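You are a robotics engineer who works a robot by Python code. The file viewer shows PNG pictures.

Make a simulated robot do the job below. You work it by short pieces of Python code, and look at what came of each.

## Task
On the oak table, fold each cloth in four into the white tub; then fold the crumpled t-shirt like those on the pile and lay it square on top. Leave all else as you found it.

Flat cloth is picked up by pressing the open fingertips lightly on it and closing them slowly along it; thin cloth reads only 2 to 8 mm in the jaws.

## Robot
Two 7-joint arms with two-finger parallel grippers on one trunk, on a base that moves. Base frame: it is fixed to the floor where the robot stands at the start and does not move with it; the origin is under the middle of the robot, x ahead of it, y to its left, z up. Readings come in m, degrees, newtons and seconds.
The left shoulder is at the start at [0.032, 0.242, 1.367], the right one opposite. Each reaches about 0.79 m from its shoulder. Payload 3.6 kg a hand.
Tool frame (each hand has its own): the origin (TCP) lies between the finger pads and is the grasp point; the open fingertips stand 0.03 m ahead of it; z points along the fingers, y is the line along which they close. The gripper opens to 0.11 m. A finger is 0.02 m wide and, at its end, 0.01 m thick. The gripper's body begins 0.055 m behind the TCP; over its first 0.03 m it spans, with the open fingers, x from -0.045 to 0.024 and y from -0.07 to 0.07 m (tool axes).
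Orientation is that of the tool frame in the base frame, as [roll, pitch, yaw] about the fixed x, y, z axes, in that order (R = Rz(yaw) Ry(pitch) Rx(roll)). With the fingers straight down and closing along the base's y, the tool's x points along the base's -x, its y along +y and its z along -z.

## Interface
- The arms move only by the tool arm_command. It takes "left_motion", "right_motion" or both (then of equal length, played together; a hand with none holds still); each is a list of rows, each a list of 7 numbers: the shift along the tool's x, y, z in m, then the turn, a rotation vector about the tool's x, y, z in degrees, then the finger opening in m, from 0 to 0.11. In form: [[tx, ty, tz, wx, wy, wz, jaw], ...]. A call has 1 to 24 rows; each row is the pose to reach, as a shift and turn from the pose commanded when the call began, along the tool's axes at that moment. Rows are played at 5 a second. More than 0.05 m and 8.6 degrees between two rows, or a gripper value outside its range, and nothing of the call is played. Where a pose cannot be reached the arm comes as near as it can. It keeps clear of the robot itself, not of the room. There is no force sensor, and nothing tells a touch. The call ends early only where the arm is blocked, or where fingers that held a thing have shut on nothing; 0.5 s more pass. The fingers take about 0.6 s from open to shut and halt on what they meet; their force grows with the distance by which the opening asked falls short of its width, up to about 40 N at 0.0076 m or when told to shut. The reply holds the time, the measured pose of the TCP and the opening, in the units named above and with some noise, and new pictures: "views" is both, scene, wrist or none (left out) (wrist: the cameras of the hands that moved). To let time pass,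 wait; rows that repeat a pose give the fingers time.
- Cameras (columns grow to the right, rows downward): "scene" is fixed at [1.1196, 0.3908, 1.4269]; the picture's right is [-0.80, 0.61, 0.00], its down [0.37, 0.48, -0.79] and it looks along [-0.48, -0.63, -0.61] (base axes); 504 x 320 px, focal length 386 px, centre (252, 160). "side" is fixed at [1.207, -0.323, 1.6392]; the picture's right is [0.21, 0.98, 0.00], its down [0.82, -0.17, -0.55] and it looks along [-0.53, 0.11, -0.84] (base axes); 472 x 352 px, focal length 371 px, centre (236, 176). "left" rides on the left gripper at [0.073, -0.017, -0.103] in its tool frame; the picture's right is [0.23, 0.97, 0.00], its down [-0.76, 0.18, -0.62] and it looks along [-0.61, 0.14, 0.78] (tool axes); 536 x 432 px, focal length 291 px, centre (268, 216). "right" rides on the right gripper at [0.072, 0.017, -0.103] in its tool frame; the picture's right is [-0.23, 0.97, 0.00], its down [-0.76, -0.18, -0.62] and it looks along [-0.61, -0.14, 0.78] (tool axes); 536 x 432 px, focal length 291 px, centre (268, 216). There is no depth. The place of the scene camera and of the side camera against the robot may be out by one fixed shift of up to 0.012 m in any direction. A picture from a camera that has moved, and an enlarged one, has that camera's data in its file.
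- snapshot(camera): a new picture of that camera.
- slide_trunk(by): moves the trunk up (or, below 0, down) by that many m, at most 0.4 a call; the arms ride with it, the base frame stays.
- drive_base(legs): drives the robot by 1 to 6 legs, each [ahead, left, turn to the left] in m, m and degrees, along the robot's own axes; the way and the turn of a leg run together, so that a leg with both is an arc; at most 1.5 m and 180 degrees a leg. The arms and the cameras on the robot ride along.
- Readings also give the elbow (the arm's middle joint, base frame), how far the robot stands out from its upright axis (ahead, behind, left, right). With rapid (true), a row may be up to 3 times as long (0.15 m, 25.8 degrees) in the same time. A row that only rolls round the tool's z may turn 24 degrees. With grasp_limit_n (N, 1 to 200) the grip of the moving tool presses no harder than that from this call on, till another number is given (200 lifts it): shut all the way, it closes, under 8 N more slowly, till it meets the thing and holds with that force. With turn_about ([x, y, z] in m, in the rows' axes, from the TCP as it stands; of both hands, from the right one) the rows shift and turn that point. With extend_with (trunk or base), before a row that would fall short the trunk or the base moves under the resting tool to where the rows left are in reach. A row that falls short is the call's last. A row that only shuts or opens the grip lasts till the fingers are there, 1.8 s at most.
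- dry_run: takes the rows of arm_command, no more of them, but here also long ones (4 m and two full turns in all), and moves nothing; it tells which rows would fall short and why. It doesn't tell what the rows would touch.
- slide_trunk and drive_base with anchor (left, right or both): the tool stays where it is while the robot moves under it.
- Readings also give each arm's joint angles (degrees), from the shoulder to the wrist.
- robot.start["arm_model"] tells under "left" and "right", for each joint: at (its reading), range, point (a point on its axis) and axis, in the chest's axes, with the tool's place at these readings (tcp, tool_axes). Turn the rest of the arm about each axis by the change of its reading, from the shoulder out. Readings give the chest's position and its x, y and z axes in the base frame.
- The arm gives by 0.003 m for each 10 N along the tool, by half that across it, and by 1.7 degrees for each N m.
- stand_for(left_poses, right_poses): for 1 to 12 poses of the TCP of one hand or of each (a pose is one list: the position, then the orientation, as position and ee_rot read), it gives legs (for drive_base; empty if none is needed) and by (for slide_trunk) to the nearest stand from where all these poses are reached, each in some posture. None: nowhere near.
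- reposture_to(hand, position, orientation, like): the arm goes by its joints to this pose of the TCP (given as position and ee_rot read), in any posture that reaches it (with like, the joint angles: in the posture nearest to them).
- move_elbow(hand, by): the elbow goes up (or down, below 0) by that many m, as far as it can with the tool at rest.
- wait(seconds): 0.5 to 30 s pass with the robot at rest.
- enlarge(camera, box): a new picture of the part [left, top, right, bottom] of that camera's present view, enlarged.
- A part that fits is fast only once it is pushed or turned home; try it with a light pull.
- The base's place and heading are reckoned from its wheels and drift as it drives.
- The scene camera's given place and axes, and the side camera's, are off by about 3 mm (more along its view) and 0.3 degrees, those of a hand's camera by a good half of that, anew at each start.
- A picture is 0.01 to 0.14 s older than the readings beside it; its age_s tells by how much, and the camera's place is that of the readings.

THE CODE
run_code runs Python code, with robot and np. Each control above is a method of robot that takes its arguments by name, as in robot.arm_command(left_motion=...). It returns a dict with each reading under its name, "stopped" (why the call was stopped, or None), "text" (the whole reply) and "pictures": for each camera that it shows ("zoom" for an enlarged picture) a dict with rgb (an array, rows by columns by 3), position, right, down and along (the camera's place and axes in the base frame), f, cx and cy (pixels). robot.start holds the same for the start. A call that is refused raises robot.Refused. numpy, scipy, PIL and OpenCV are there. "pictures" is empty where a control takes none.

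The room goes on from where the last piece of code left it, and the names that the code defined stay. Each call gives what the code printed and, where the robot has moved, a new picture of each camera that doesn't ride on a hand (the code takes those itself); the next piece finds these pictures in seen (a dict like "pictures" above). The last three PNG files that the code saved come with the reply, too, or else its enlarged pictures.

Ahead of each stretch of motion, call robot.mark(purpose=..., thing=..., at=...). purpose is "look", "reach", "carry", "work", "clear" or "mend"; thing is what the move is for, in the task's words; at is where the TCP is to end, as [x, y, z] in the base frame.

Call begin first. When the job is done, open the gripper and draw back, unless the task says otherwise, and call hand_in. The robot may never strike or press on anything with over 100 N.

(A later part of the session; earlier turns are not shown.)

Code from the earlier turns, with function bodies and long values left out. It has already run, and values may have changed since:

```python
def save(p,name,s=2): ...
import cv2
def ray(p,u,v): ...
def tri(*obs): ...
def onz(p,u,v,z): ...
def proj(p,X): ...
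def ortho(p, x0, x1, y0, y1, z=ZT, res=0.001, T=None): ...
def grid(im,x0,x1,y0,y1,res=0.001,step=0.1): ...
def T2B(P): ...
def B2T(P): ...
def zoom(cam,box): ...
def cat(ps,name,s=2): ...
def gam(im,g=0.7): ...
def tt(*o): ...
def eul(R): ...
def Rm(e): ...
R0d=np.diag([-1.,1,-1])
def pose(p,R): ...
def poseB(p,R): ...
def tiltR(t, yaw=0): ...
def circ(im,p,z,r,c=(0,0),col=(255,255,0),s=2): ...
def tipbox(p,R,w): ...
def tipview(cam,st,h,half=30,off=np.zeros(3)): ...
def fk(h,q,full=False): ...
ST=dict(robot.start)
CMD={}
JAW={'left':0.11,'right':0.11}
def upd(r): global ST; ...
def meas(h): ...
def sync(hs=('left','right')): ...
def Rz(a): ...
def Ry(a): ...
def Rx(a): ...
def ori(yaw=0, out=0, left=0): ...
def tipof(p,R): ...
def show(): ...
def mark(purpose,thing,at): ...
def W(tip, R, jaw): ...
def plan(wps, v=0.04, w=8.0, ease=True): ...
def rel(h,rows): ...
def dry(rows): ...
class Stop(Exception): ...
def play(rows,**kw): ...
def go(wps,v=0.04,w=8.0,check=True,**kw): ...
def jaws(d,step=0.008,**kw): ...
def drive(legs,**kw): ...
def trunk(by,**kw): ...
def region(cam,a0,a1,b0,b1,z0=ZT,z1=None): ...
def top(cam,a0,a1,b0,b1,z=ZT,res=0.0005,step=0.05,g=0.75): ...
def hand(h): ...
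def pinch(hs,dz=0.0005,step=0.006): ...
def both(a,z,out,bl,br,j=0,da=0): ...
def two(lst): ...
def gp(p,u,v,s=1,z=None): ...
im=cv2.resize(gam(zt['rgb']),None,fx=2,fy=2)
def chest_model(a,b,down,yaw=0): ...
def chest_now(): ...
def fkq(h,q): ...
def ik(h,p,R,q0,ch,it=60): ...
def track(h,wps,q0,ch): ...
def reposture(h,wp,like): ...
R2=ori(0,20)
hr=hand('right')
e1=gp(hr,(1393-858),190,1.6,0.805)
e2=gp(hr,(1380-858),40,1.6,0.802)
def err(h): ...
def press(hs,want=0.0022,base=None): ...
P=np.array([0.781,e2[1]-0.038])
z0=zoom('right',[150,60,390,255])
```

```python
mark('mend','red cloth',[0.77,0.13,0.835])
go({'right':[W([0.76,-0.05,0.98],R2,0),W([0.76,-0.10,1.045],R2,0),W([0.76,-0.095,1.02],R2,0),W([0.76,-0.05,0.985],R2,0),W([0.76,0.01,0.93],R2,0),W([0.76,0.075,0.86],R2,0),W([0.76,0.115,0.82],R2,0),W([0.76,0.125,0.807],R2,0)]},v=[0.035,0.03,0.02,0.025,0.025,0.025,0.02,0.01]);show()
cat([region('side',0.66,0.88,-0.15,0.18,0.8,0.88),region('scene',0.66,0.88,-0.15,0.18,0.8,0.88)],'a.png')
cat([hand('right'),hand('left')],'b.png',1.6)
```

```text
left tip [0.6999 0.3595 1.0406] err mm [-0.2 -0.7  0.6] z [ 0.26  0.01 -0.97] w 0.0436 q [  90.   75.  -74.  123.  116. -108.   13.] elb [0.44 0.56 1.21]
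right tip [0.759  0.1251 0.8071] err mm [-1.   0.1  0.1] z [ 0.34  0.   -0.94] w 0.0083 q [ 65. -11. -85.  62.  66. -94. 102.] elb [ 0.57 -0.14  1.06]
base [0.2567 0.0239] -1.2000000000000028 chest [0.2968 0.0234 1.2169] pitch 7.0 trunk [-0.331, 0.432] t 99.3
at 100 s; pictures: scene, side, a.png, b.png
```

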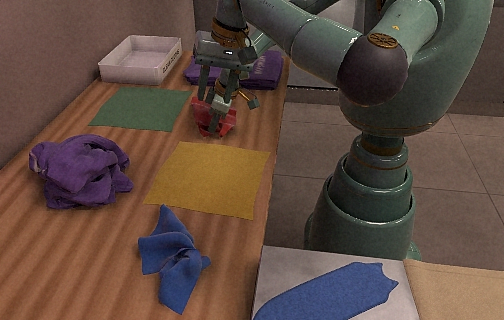

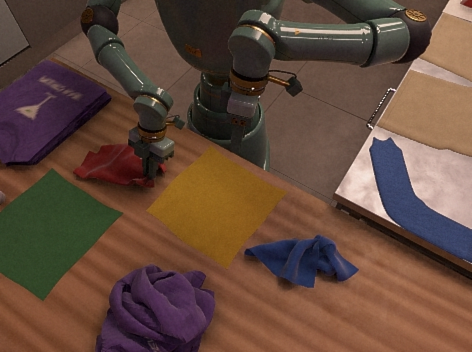

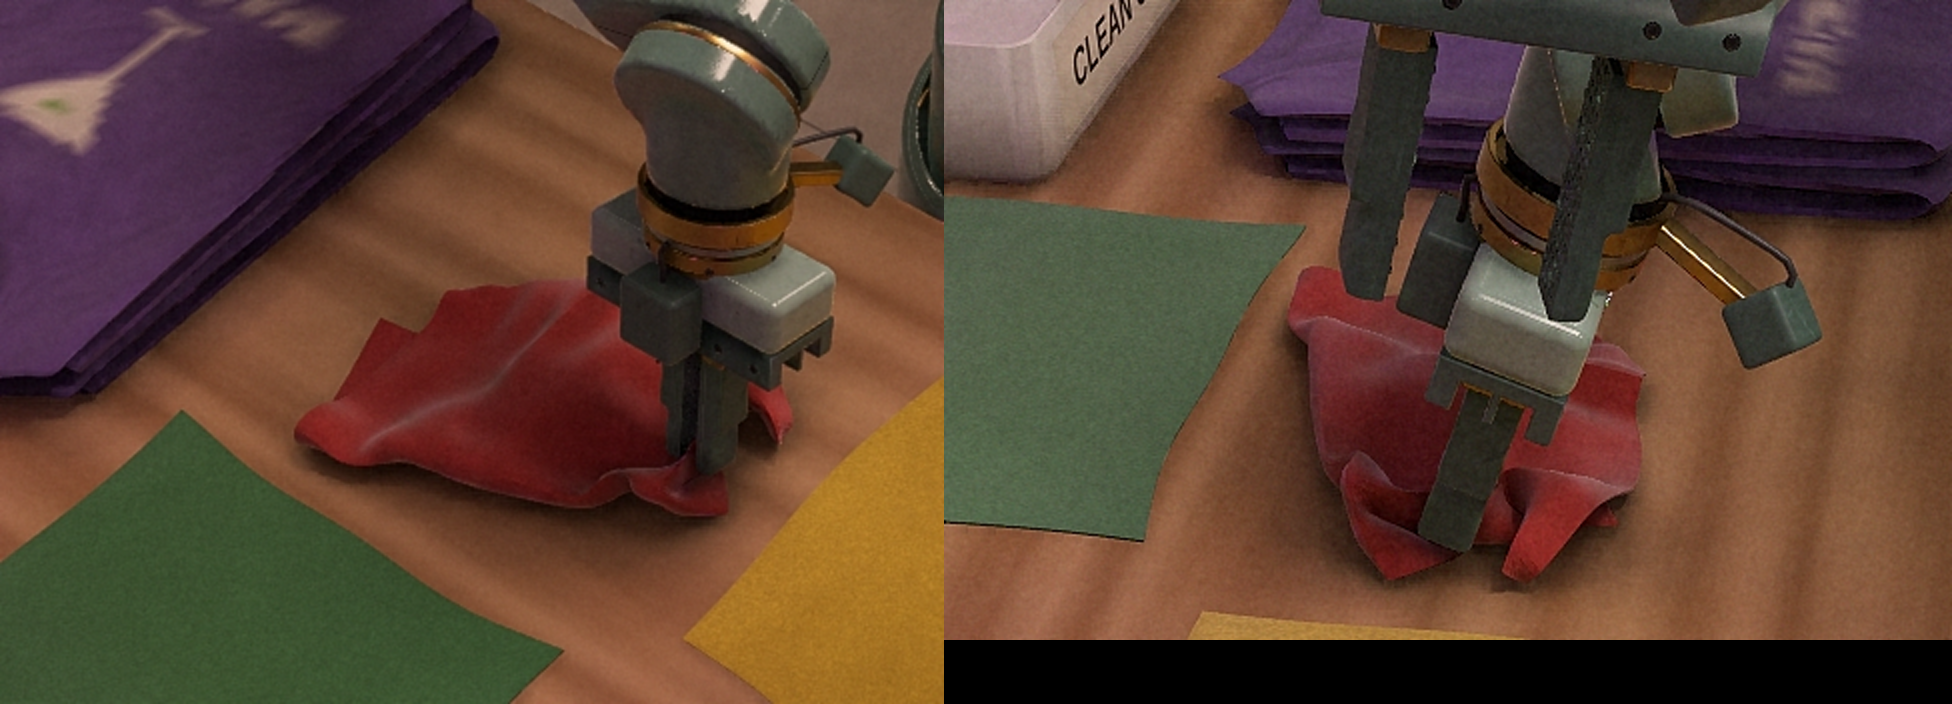

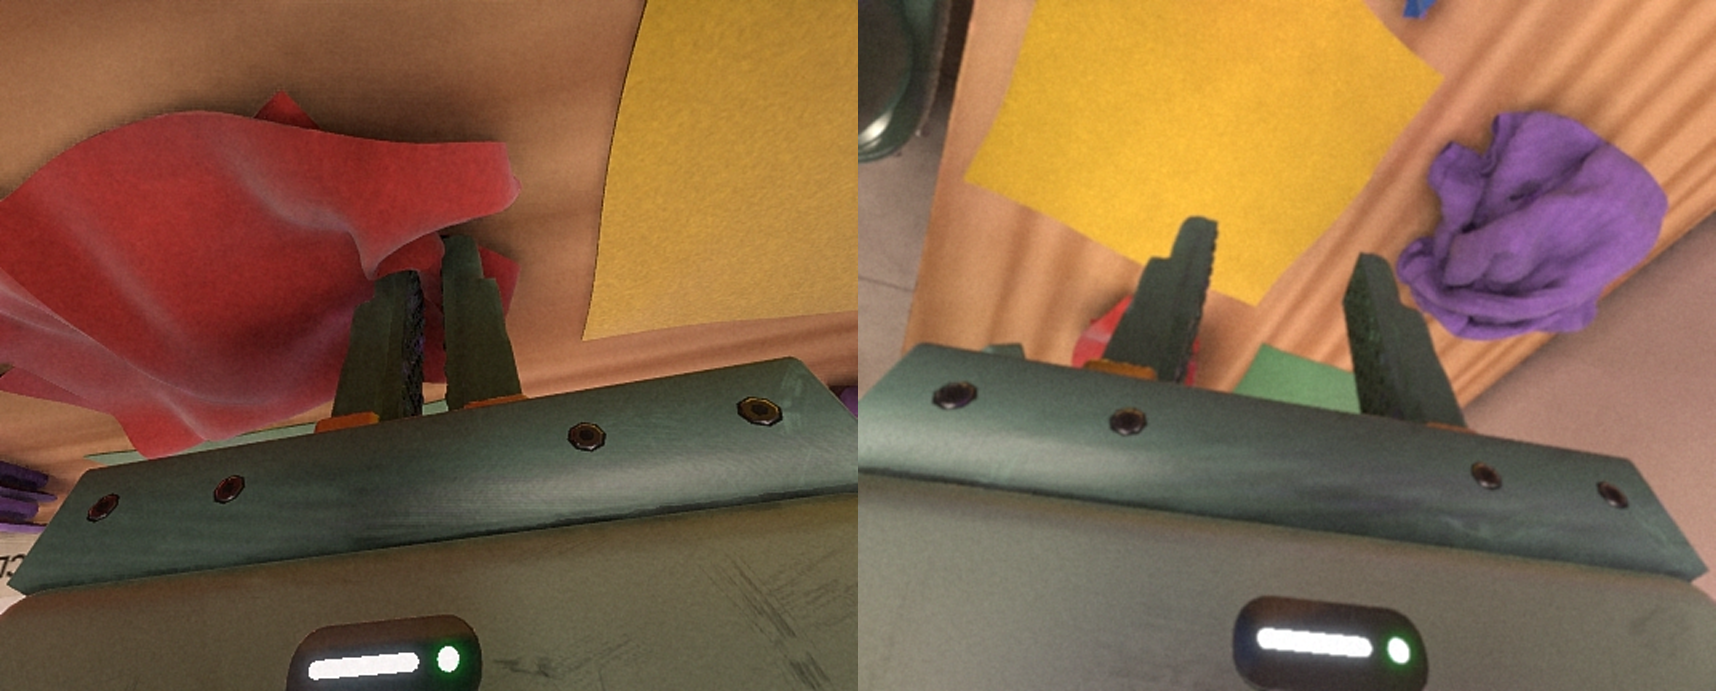

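```python
mark('clear','red cloth',[0.72,0.0,0.99])
go({'right':[W([0.76,0.127,0.803],R2,0.0),W([0.76,0.132,0.803],R2,0.03),W([0.76,0.137,0.806],R2,0.06),W([0.76,0.13,0.86],R2,0.06),W([0.75,0.0,0.97],ori(20,0),0.04)]},v=[0.01,0.002,0.002,0.025,0.035]);show()
cat([region('side',0.66,0.88,-0.10,0.18,0.8,0.84),region('scene',0.66,0.88,-0.1,0.18,0.8,0.84)],'a.png')
hr=hand('right')
cat([hr,hand('left')],'b.png',1.6)
```

```text
left tip [0.6999 0.3594 1.0405] err mm [-0.2 -0.9  0.5] z [ 0.26  0.01 -0.97] w 0.0436 q [  90.   75.  -74.  123.  116. -108.   13.] elb [0.44 0.56 1.21]
right tip [ 0.7494 -0.0003  0.9711] err mm [-0.6 -0.4  1.1] z [-0.    0.01 -1.  ] w 0.0406 q [  80.   10.  -71.   83.  118. -129.   93.] elb [ 0.61 -0.25  1.13]
base [0.2567 0.0239] -1.2000000000000028 chest [0.2968 0.0231 1.2168] pitch 7.0 trunk [-0.331, 0.432] t 103.0
at 103 s; pictures: scene, side, a.png, b.png
```

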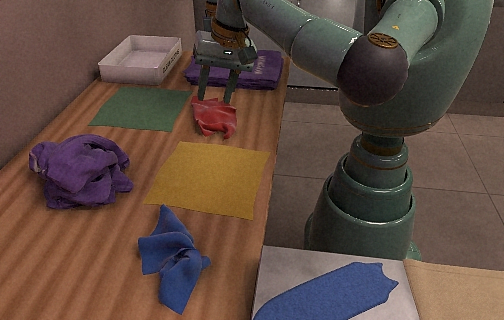

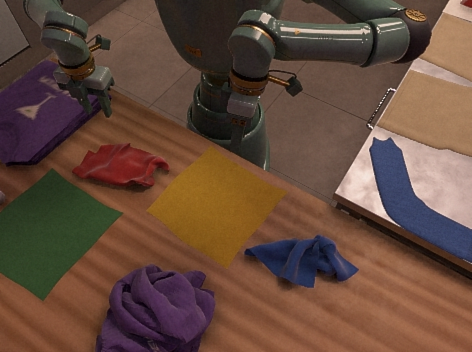

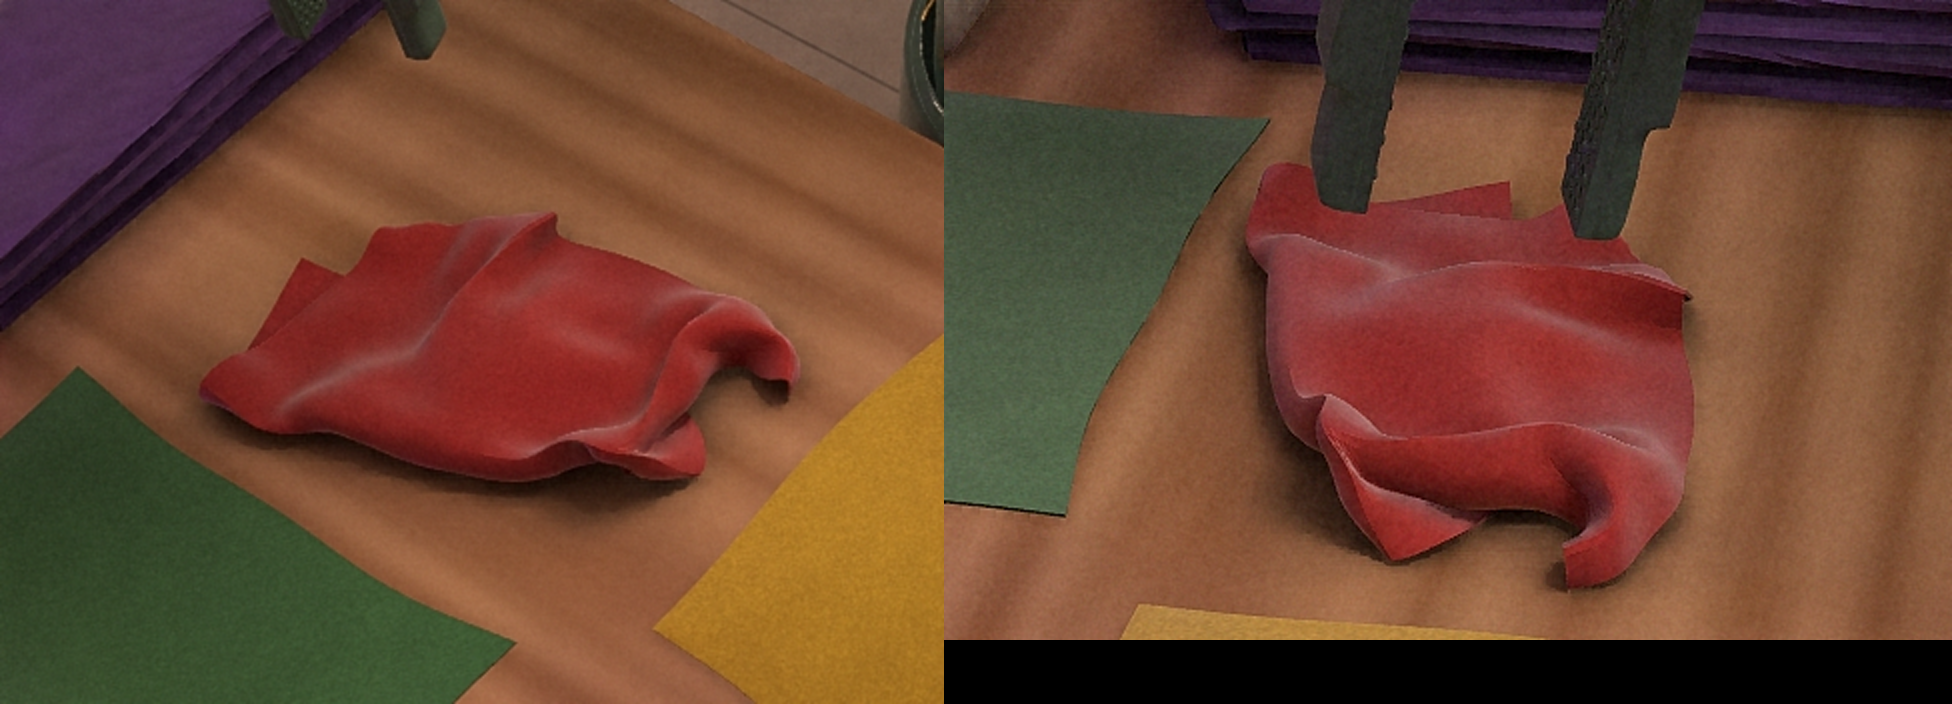

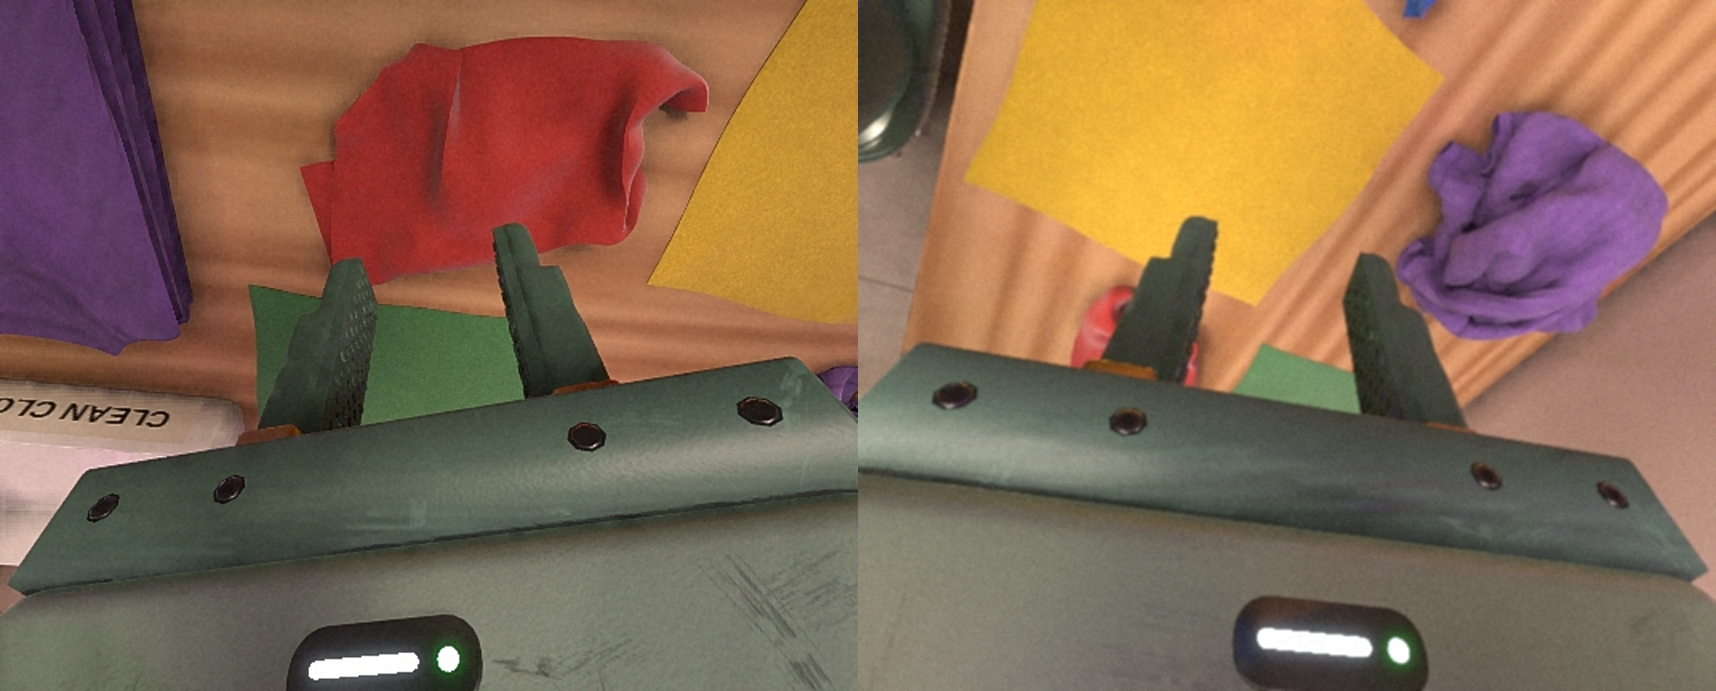

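```python
zr=zoom('right',[175,5,455,190])
zsd=region('side',0.69,0.86,-0.07,0.17,0.8,0.83)
cat([gam(zr['rgb']),gam(zsd['rgb'])],'a.png',1.8)
B=(0.66,0.90,-0.10,0.2)
cat([top(zr,*B,z=0.805),top(zsd,*B,z=0.805),top('scene',*B,z=0.805)],'c.png',1)
```

```text
at 103 s; pictures: a.png, c.png
```

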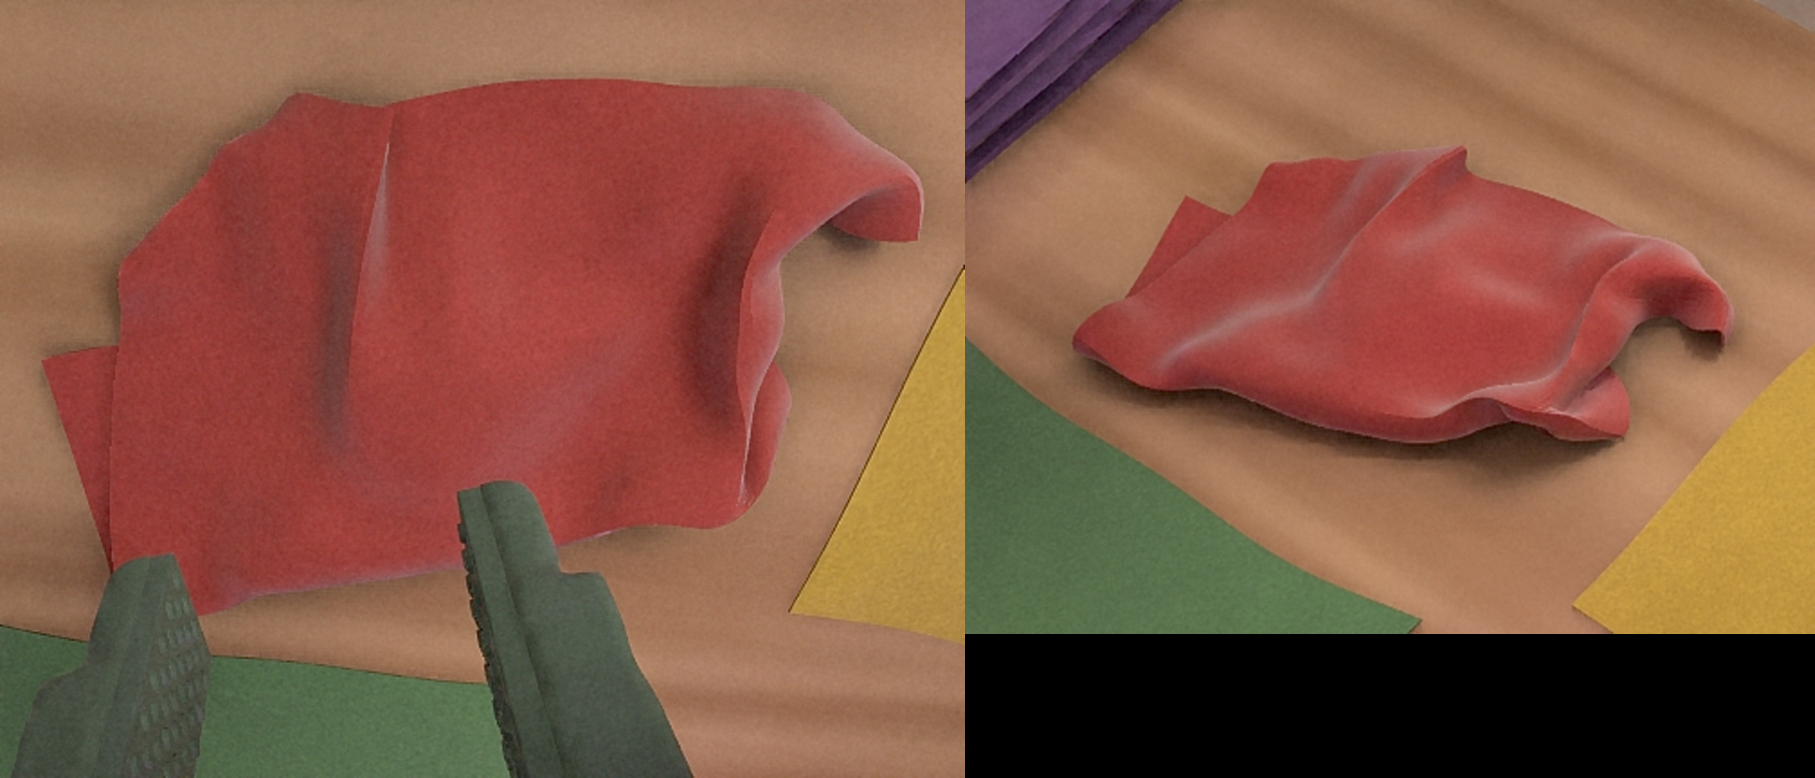

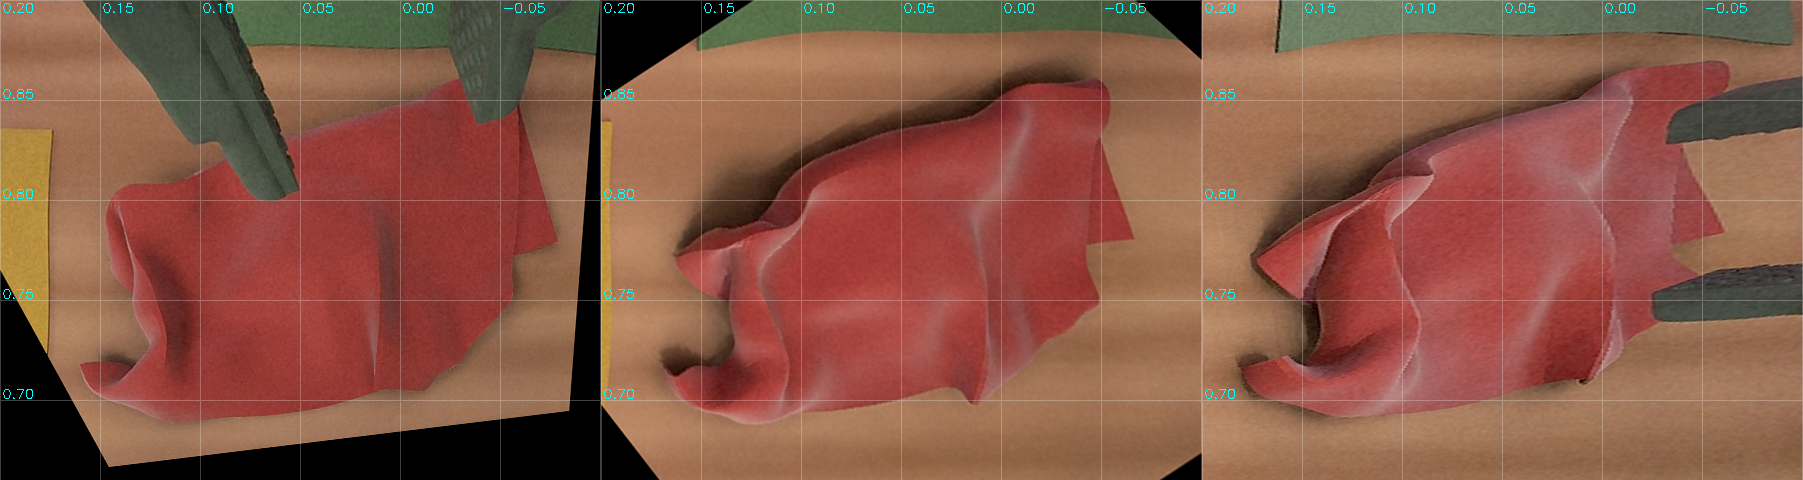

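```python
mark('mend','red cloth',[0.708,0.147,0.832])
go({'left':[W([0.705,0.19,0.90],ori(-90),0.05),W([0.706,0.148,0.85],ori(-90),0.05)],'right':[W([0.72,-0.14,0.97],ori(70),0.04),W([0.70,-0.18,0.97],ori(90),0.04)]})
hl=hand('left')
cat([cv2.resize(hl['rgb'],None,fx=1.5,fy=1.5),top(hl,0.65,0.8,0.05,0.2,z=0.81,res=0.00025)],'a.png',1)
```

```text
at 105 s; pictures: scene, side, a.png
```

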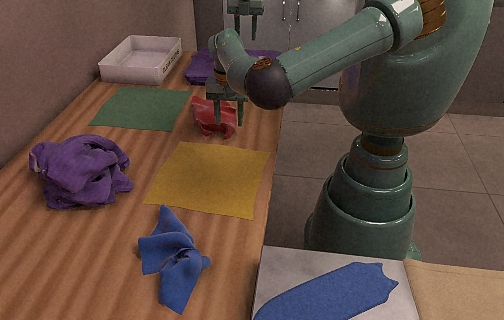

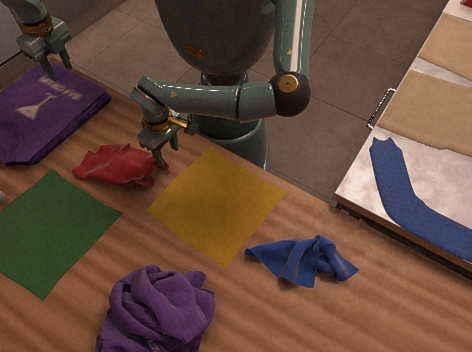

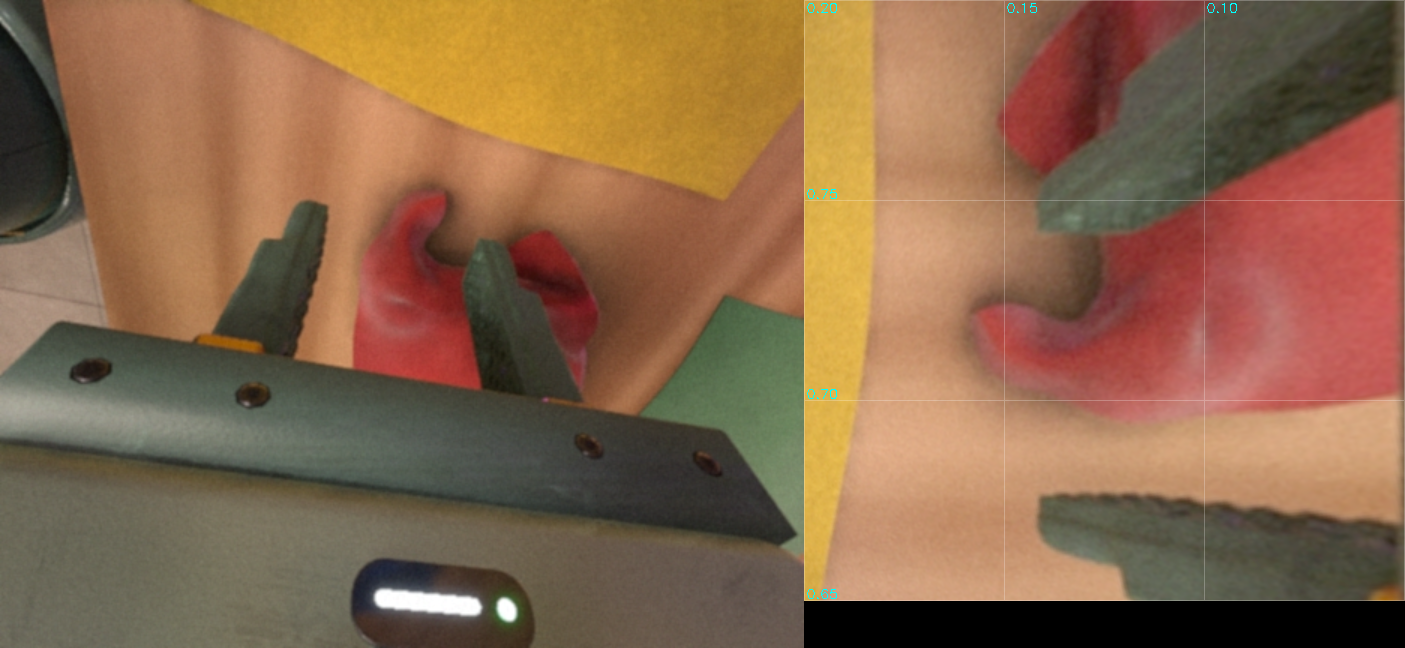

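```python
R=ori(-90)
go({'left':[W([0.713,0.149,0.825],R,0.044),W([0.713,0.149,0.802],R,0.044)]},v=[0.015,0.012])
def pinch(hs,step=0.009,dz=0.0):
    n=int(np.ceil(max(JAW[h] for h in hs)/step))
    rows={h:[(CMD[h][0]+np.array([0,0,dz*s]),CMD[h][1],JAW[h]*(1-s)) for s in np.arange(1,n+1)/n] for h in hs}
    play(rows);print('pinch',{h:ST[h+'_width'] for h in hs},ST['time'])
pinch(['left'],step=0.015)
assert ST['left_width']>0.001
go({'left':[W([0.70,0.15,0.90],R,0),W([0.70,0.12,1.02],ori(-90,10),0),W([0.72,0.08,1.12],ori(-90,20),0)]},v=0.035);show()
cat([region('side',0.62,0.82,-0.05,0.2,0.8,1.12),region('scene',0.62,0.82,-0.05,0.2,0.8,1.12)],'a.png')
cat([hand('left'),hand('right')],'b.png',1.6)
```

```text
pinch {'left': 0.0026} 108.4
left tip [0.7195 0.0788 1.1196] err mm [-0.5 -1.4 -0.4] z [ 0.34  0.   -0.94] w 0.0026 q [ 110.   25.  -83.  111.  125. -119.   37.] elb [0.61 0.36 1.28]
right tip [ 0.6993 -0.1803  0.9706] err mm [-0.6 -0.4  0.6] z [-0.  0. -1.] w 0.0406 q [  67.   40.  -56.  110.  128. -142.   25.] elb [ 0.54 -0.4   1.1 ]
base [0.2567 0.0239] -1.2000000000000028 chest [0.2968 0.0228 1.2167] pitch 7.0 trunk [-0.331, 0.432] t 111.1
at 113 s; pictures: scene, side, a.png, b.png
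```

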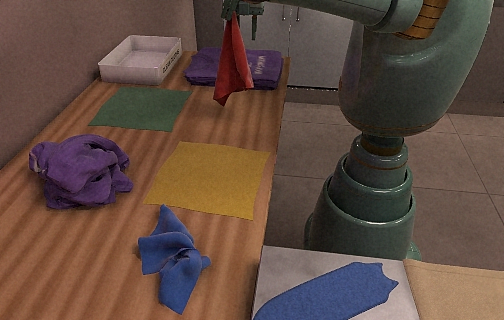

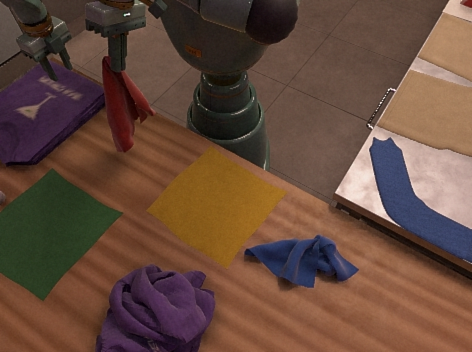

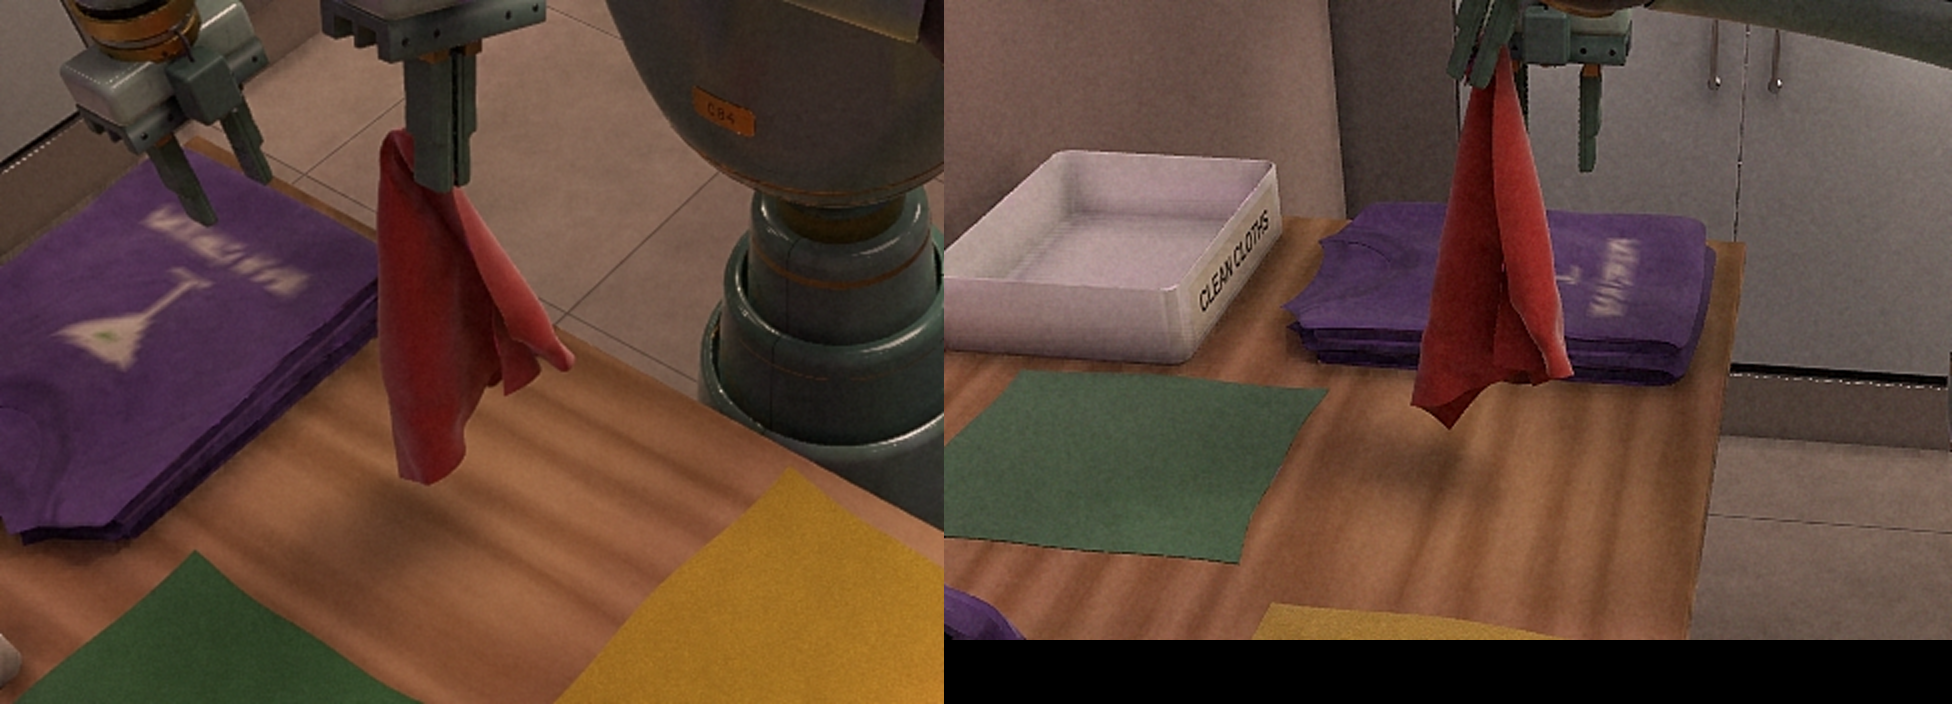

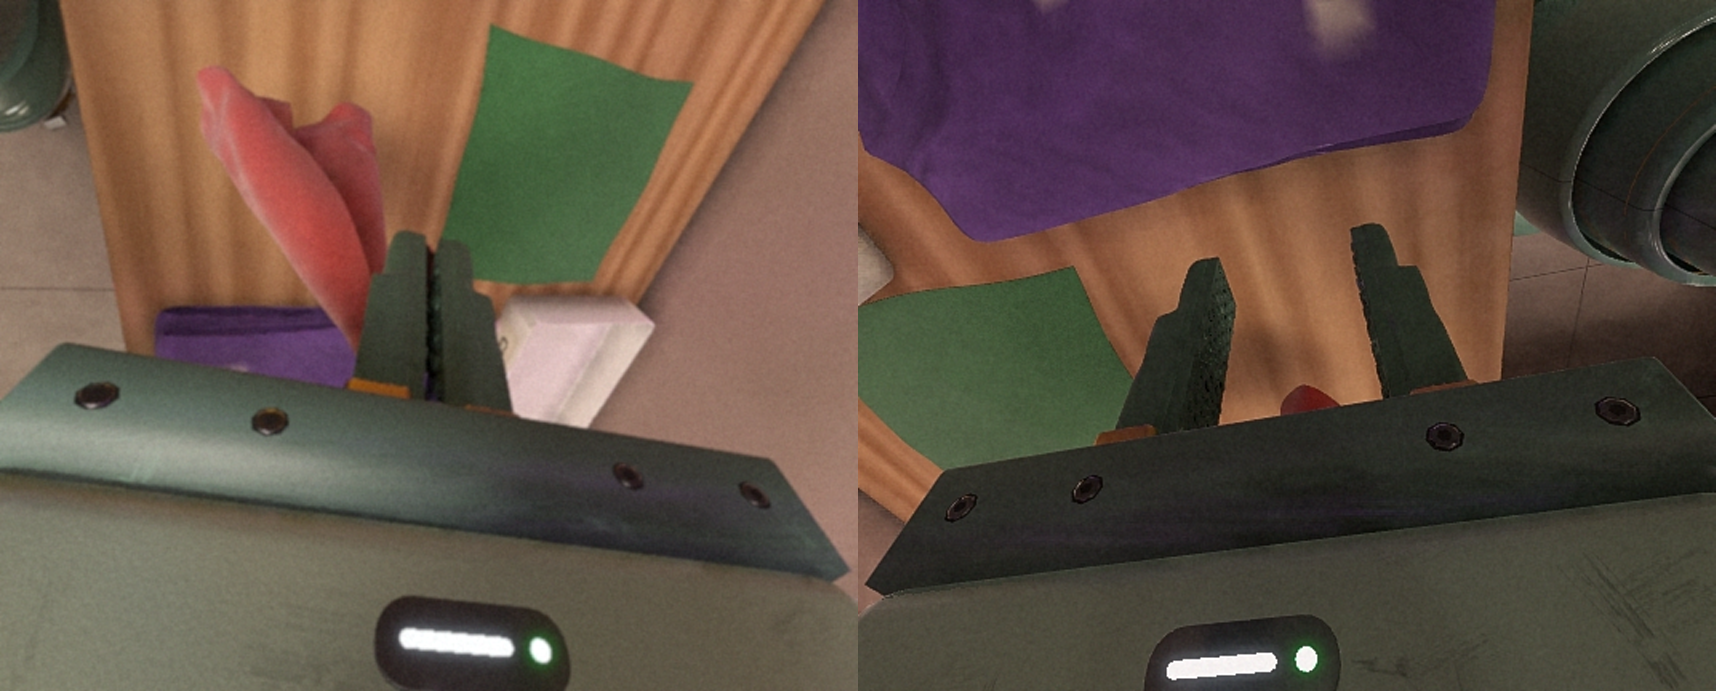

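```python
zsd=zoom('side',[95,85,165,158]);zsn=zoom('scene',[195,55,275,110]);zl=zoom('left',[105,20,265,150])
cat([gam(zsd['rgb'],0.6),gam(zsn['rgb'],0.6)],'a.png',1.9);cat([gam(zl['rgb'],0.9)],'b.png',1.6)
```

```text
at 116 s; pictures: a.png, b.png
```

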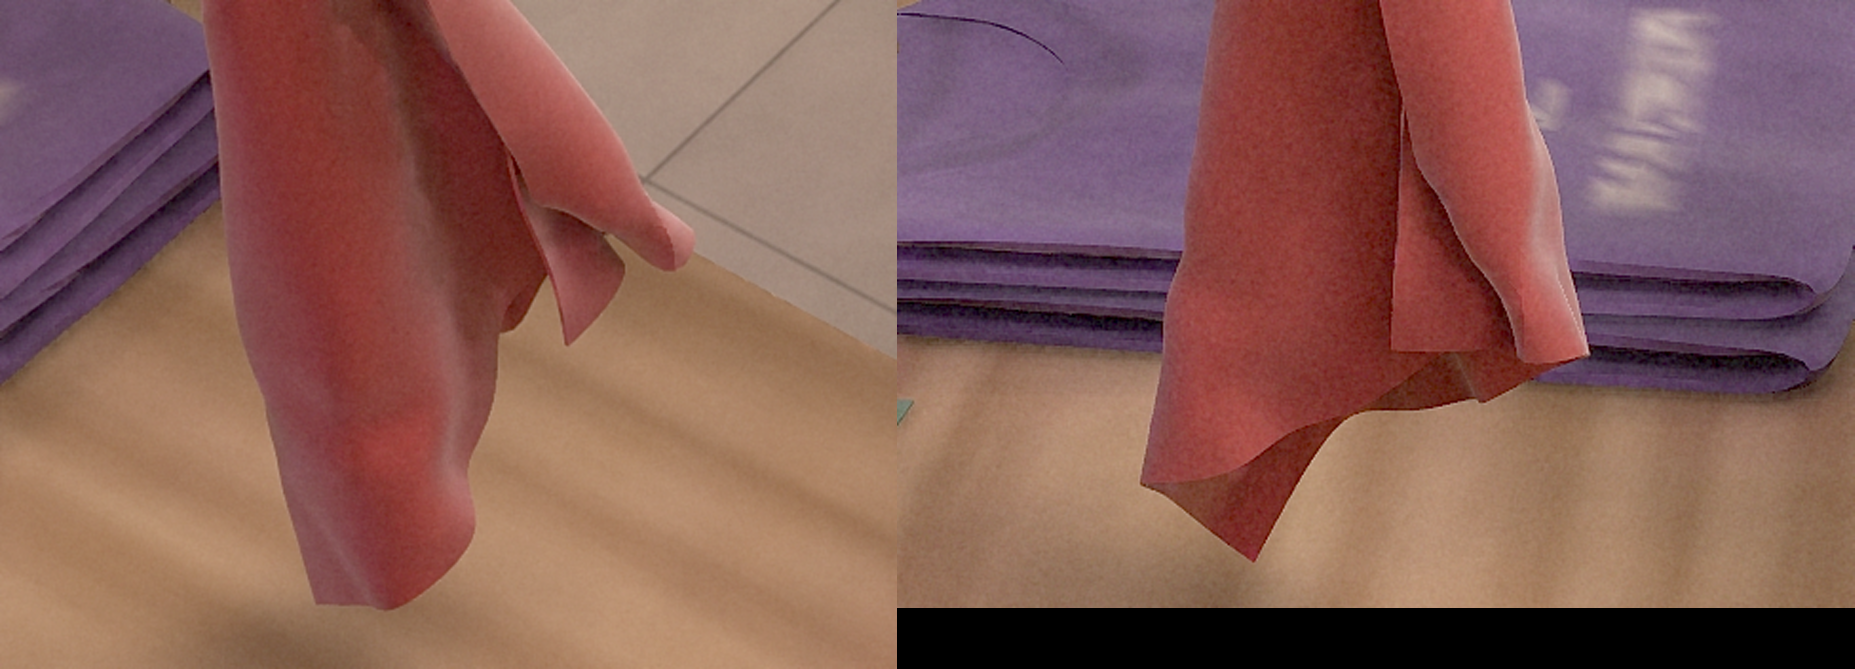

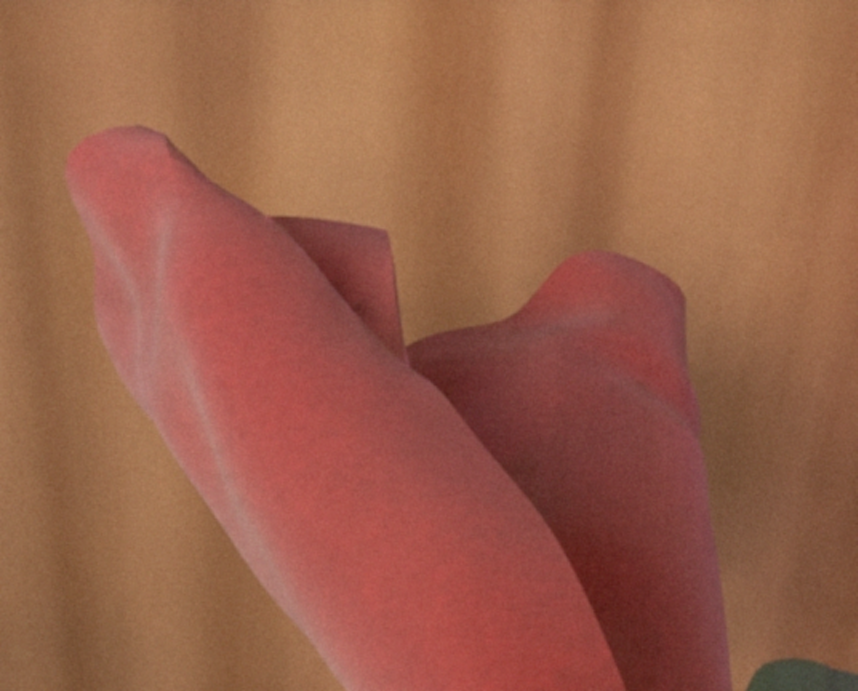

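```python
OFF={'side':np.array([0.001,-0.012,0.0]),'scene':np.array([-0.001,-0.017,0.0])}
def fix(p,cam):
    p=dict(p)
    if cam in OFF: p['position']=np.array(p['position'])+T2B(OFF[cam])
    return p
def zoom(cam,box):
    return fix(robot.enlarge(camera=cam,box=[int(round(v)) for v in box])['pictures']['zoom'],cam)
zsd=fix(zsd,'side');zsn=fix(zsn,'scene')
def sn(u,v): return (zsn,(u-897)/1.9,v/1.9)
def sd_(u,v): return (zsd,u/1.9,v/1.9)
def lf(u,v): return (zl,u/1.6,v/1.6)
print('BL',tt(sn(1392,350),sd_(566,345),lf(388,230)))
print('flap bottom',tt(sd_(622,262),lf(275,217)))
print('flap edge up',tt(sn(1402,150),sd_(512,160)))
print('dogear tip',tt(sn(1587,355),sd_(690,235),lf(72,160)))
print('dogear tip2',tt(sn(1520,360),sd_(676,270),lf(150,128)))
print('lowest',tt(sn(1255,560),sd_(316,603)))
print('main',tt(sn(1142,484),sd_(390,608),lf(683,295)))
print('main2',tt(sd_(474,520),lf(590,252)))
```

```text
BL (array([0.6926, 0.077 , 0.9306]), array([0.0024, 0.0016, 0.0037]))
flap bottom (array([0.6741, 0.0839, 0.9532]), array([0.0034, 0.0034]))
flap edge up (array([0.6847, 0.0687, 0.9848]), array([0.0052, 0.0052]))
dogear tip (array([0.643 , 0.0802, 0.9328]), array([0.0031, 0.0012, 0.004 ]))
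dogear tip2 (array([0.6568, 0.0874, 0.9347]), array([0.001 , 0.0012, 0.002 ]))
lowest (array([ 0.7472, -0.0042,  0.8181]), array([0.0007, 0.0007]))
main (array([0.7636, 0.0603, 0.8783]), array([0.0019, 0.0011, 0.0027]))
main2 (array([0.7377, 0.073 , 0.9011]), array([0.0024, 0.0024]))
at 116 s; pictures: none, as the robot has not moved
```

```python
def oriz(az,tilt,roll=0): return Rz(az)@Ry(-tilt)@Rz(roll)@R0d
mark('mend','red cloth',[0.64,0.07,0.95])
Rg=oriz(35,70);tgt=np.array([0.660,0.089,0.942])
go({'right':[W([0.64,-0.06,0.965],oriz(50,40),0.05),W(tgt-0.05*Rg[:,2],Rg,0.05)]});show()
hr=hand('right')
zsd=zoom('side',[105,75,185,140])
im=hr['rgb'].copy()
for q in ([0.643,0.0802,0.9328],[0.6568,0.0874,0.9347],[0.6926,0.077,0.9306],tgt):
    u=proj(hr,T2B(q));cv2.circle(im,(int(u[0]),int(u[1])),3,(0,255,0),1)
cat([im,zsd],'a.png',1.8)
```

```text
right hand would fall short: row 12 (row 12: the arm would meet the robot's body; short by 0.023 m and 6.0 degrees; the last pose is in reach with the trunk moved by 0.05 m; with extend_with the robot looks for a place from which the rows are in reach)
Traceback (most recent call last):
  File "code40", line 5, in <module>
    go({'right':[W([0.64,-0.06,0.965],oriz(50,40),0.05),W(tgt-0.05*Rg[:,2],Rg,0.05)]});show()
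    ~~^^^^^^^^^^^^^^^^^^^^^^^^^^^^^^^^^^^^^^^^^^^^^^^^^^^^^^^^^^^^^^^^^^^^^^^^^^^^^^^^
  File "code9", line 73, in go
    if 'every row is in reach' not in t: print(t);raise Stop('dry run')
                                                  ^^^^^^^^^^^^^^^^^^^^^
Stop: dry run
at 116 s; pictures: scene, side
```

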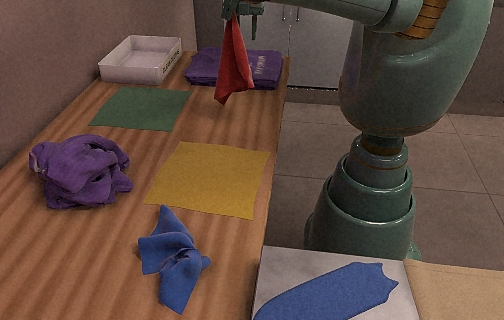

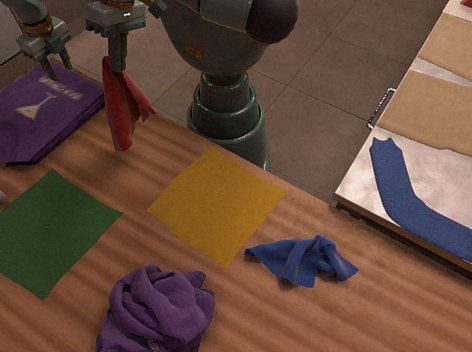

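```python
sh=np.array([0.08,-0.03,0.0]);tgt=np.array([0.660,0.089,0.942])+sh
pl=tipof(*CMD['left']);Rl=CMD['left'][1]
go({'right':[W([0.68,-0.09,0.965],oriz(50,40),0.05),W(tgt-0.05*Rg[:,2],Rg,0.05)],'left':[W(pl+0.7*sh,Rl,0),W(pl+sh,Rl,0)]});show()
robot.wait(seconds=1.0)
hr=hand('right')
zsd=zoom('side',[85,85,175,160])
im=hr['rgb'].copy()
for q in ([0.643,0.0802,0.9328],[0.6568,0.0874,0.9347],[0.6926,0.077,0.9306],tgt-sh):
    u=proj(hr,T2B(q+sh));cv2.circle(im,(int(u[0]),int(u[1])),3,(0,255,0),1)
cat([im,zsd],'a.png',1.8)
```

```text
left tip [0.7993 0.0491 1.1189] err mm [-0.7 -1.1 -1.1] z [ 0.34  0.   -0.94] w 0.0026 q [ 105.   15.  -80.   89.  118. -120.   23.] elb [0.63 0.31 1.26]
right tip [0.7004 0.0311 0.9595] err mm [-1.1 -1.   0.4] z [ 0.77  0.54 -0.34] w 0.0485 q [  9.  12. -40. 129.  17. -62.  28.] elb [ 0.34 -0.27  0.91]
base [0.2567 0.0239] -1.2000000000000028 chest [0.2963 0.0231 1.2176] pitch 7.0 trunk [-0.331, 0.432] t 118.4
at 120 s; pictures: scene, side, a.png
```

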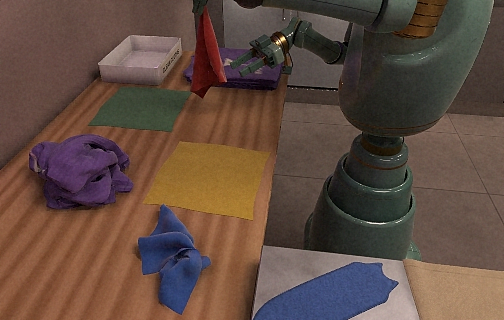

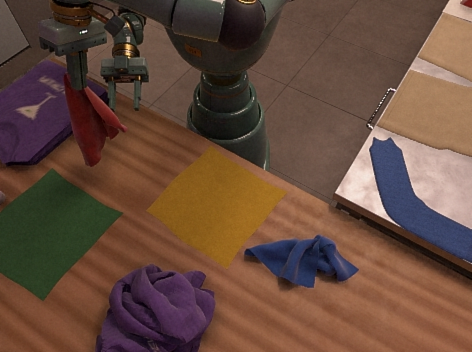

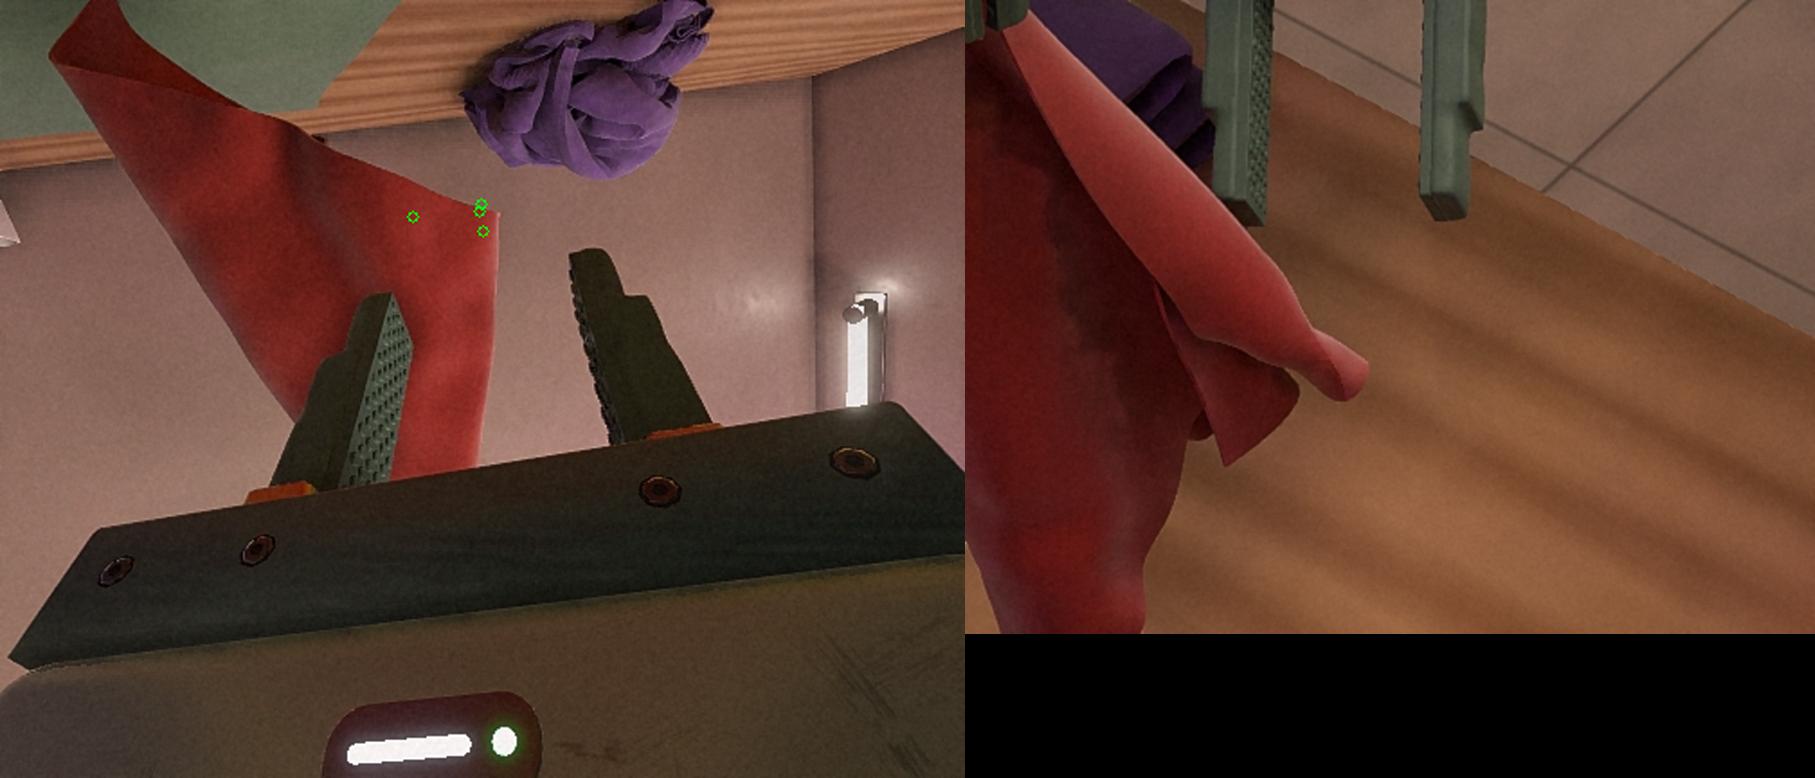

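```python
pl=tipof(*CMD['left']);Rl=CMD['left'][1]
pl2=pl+np.array([0.0,0.03,0])
def rotp(q,ang=55): return pl2+Rz(ang)@(np.array(q)+sh-pl)
tgt=rotp([0.660,0.084,0.942]);print(tgt)
Rg=oriz(28,70)
go({'left':[W(pl2,Rz(55)@Rl,0)],'right':[W(tgt-0.06*Rg[:,2],Rg,0.05)]},w=6);robot.wait(seconds=1.0);show()
hr=hand('right')
zsd=zoom('side',[75,85,165,160]);zsn=zoom('scene',[170,35,280,105])
im=hr['rgb'].copy()
for q in ([0.643,0.0802,0.9328],[0.6568,0.0874,0.9347],[0.6926,0.077,0.9306]):
    u=proj(hr,T2B(rotp(q)));cv2.circle(im,(int(u[0]),int(u[1])),3,(0,255,0),1)
cat([im,zsd],'a.png',1.8);cat([zsn],'b.png',2)
```

```text
[0.7623 0.0331 0.942 ]
left tip [0.8002 0.0783 1.1201] err mm [ 0.  -1.8  0. ] z [ 0.2   0.29 -0.94] w 0.0026 q [ 119.    7. -102.   74.  137. -122.   72.] elb [0.61 0.27 1.33]
right tip [0.7119 0.006  0.9631] err mm [-0.5 -0.7  0.6] z [ 0.83  0.44 -0.34] w 0.0485 q [  7.  10. -36. 130.  12. -64.  31.] elb [ 0.33 -0.26  0.91]
base [0.2567 0.0239] -1.2000000000000028 chest [0.2966 0.0228 1.2176] pitch 7.0 trunk [-0.331, 0.432] t 123.8
at 125 s; pictures: scene, side, a.png, b.png
```

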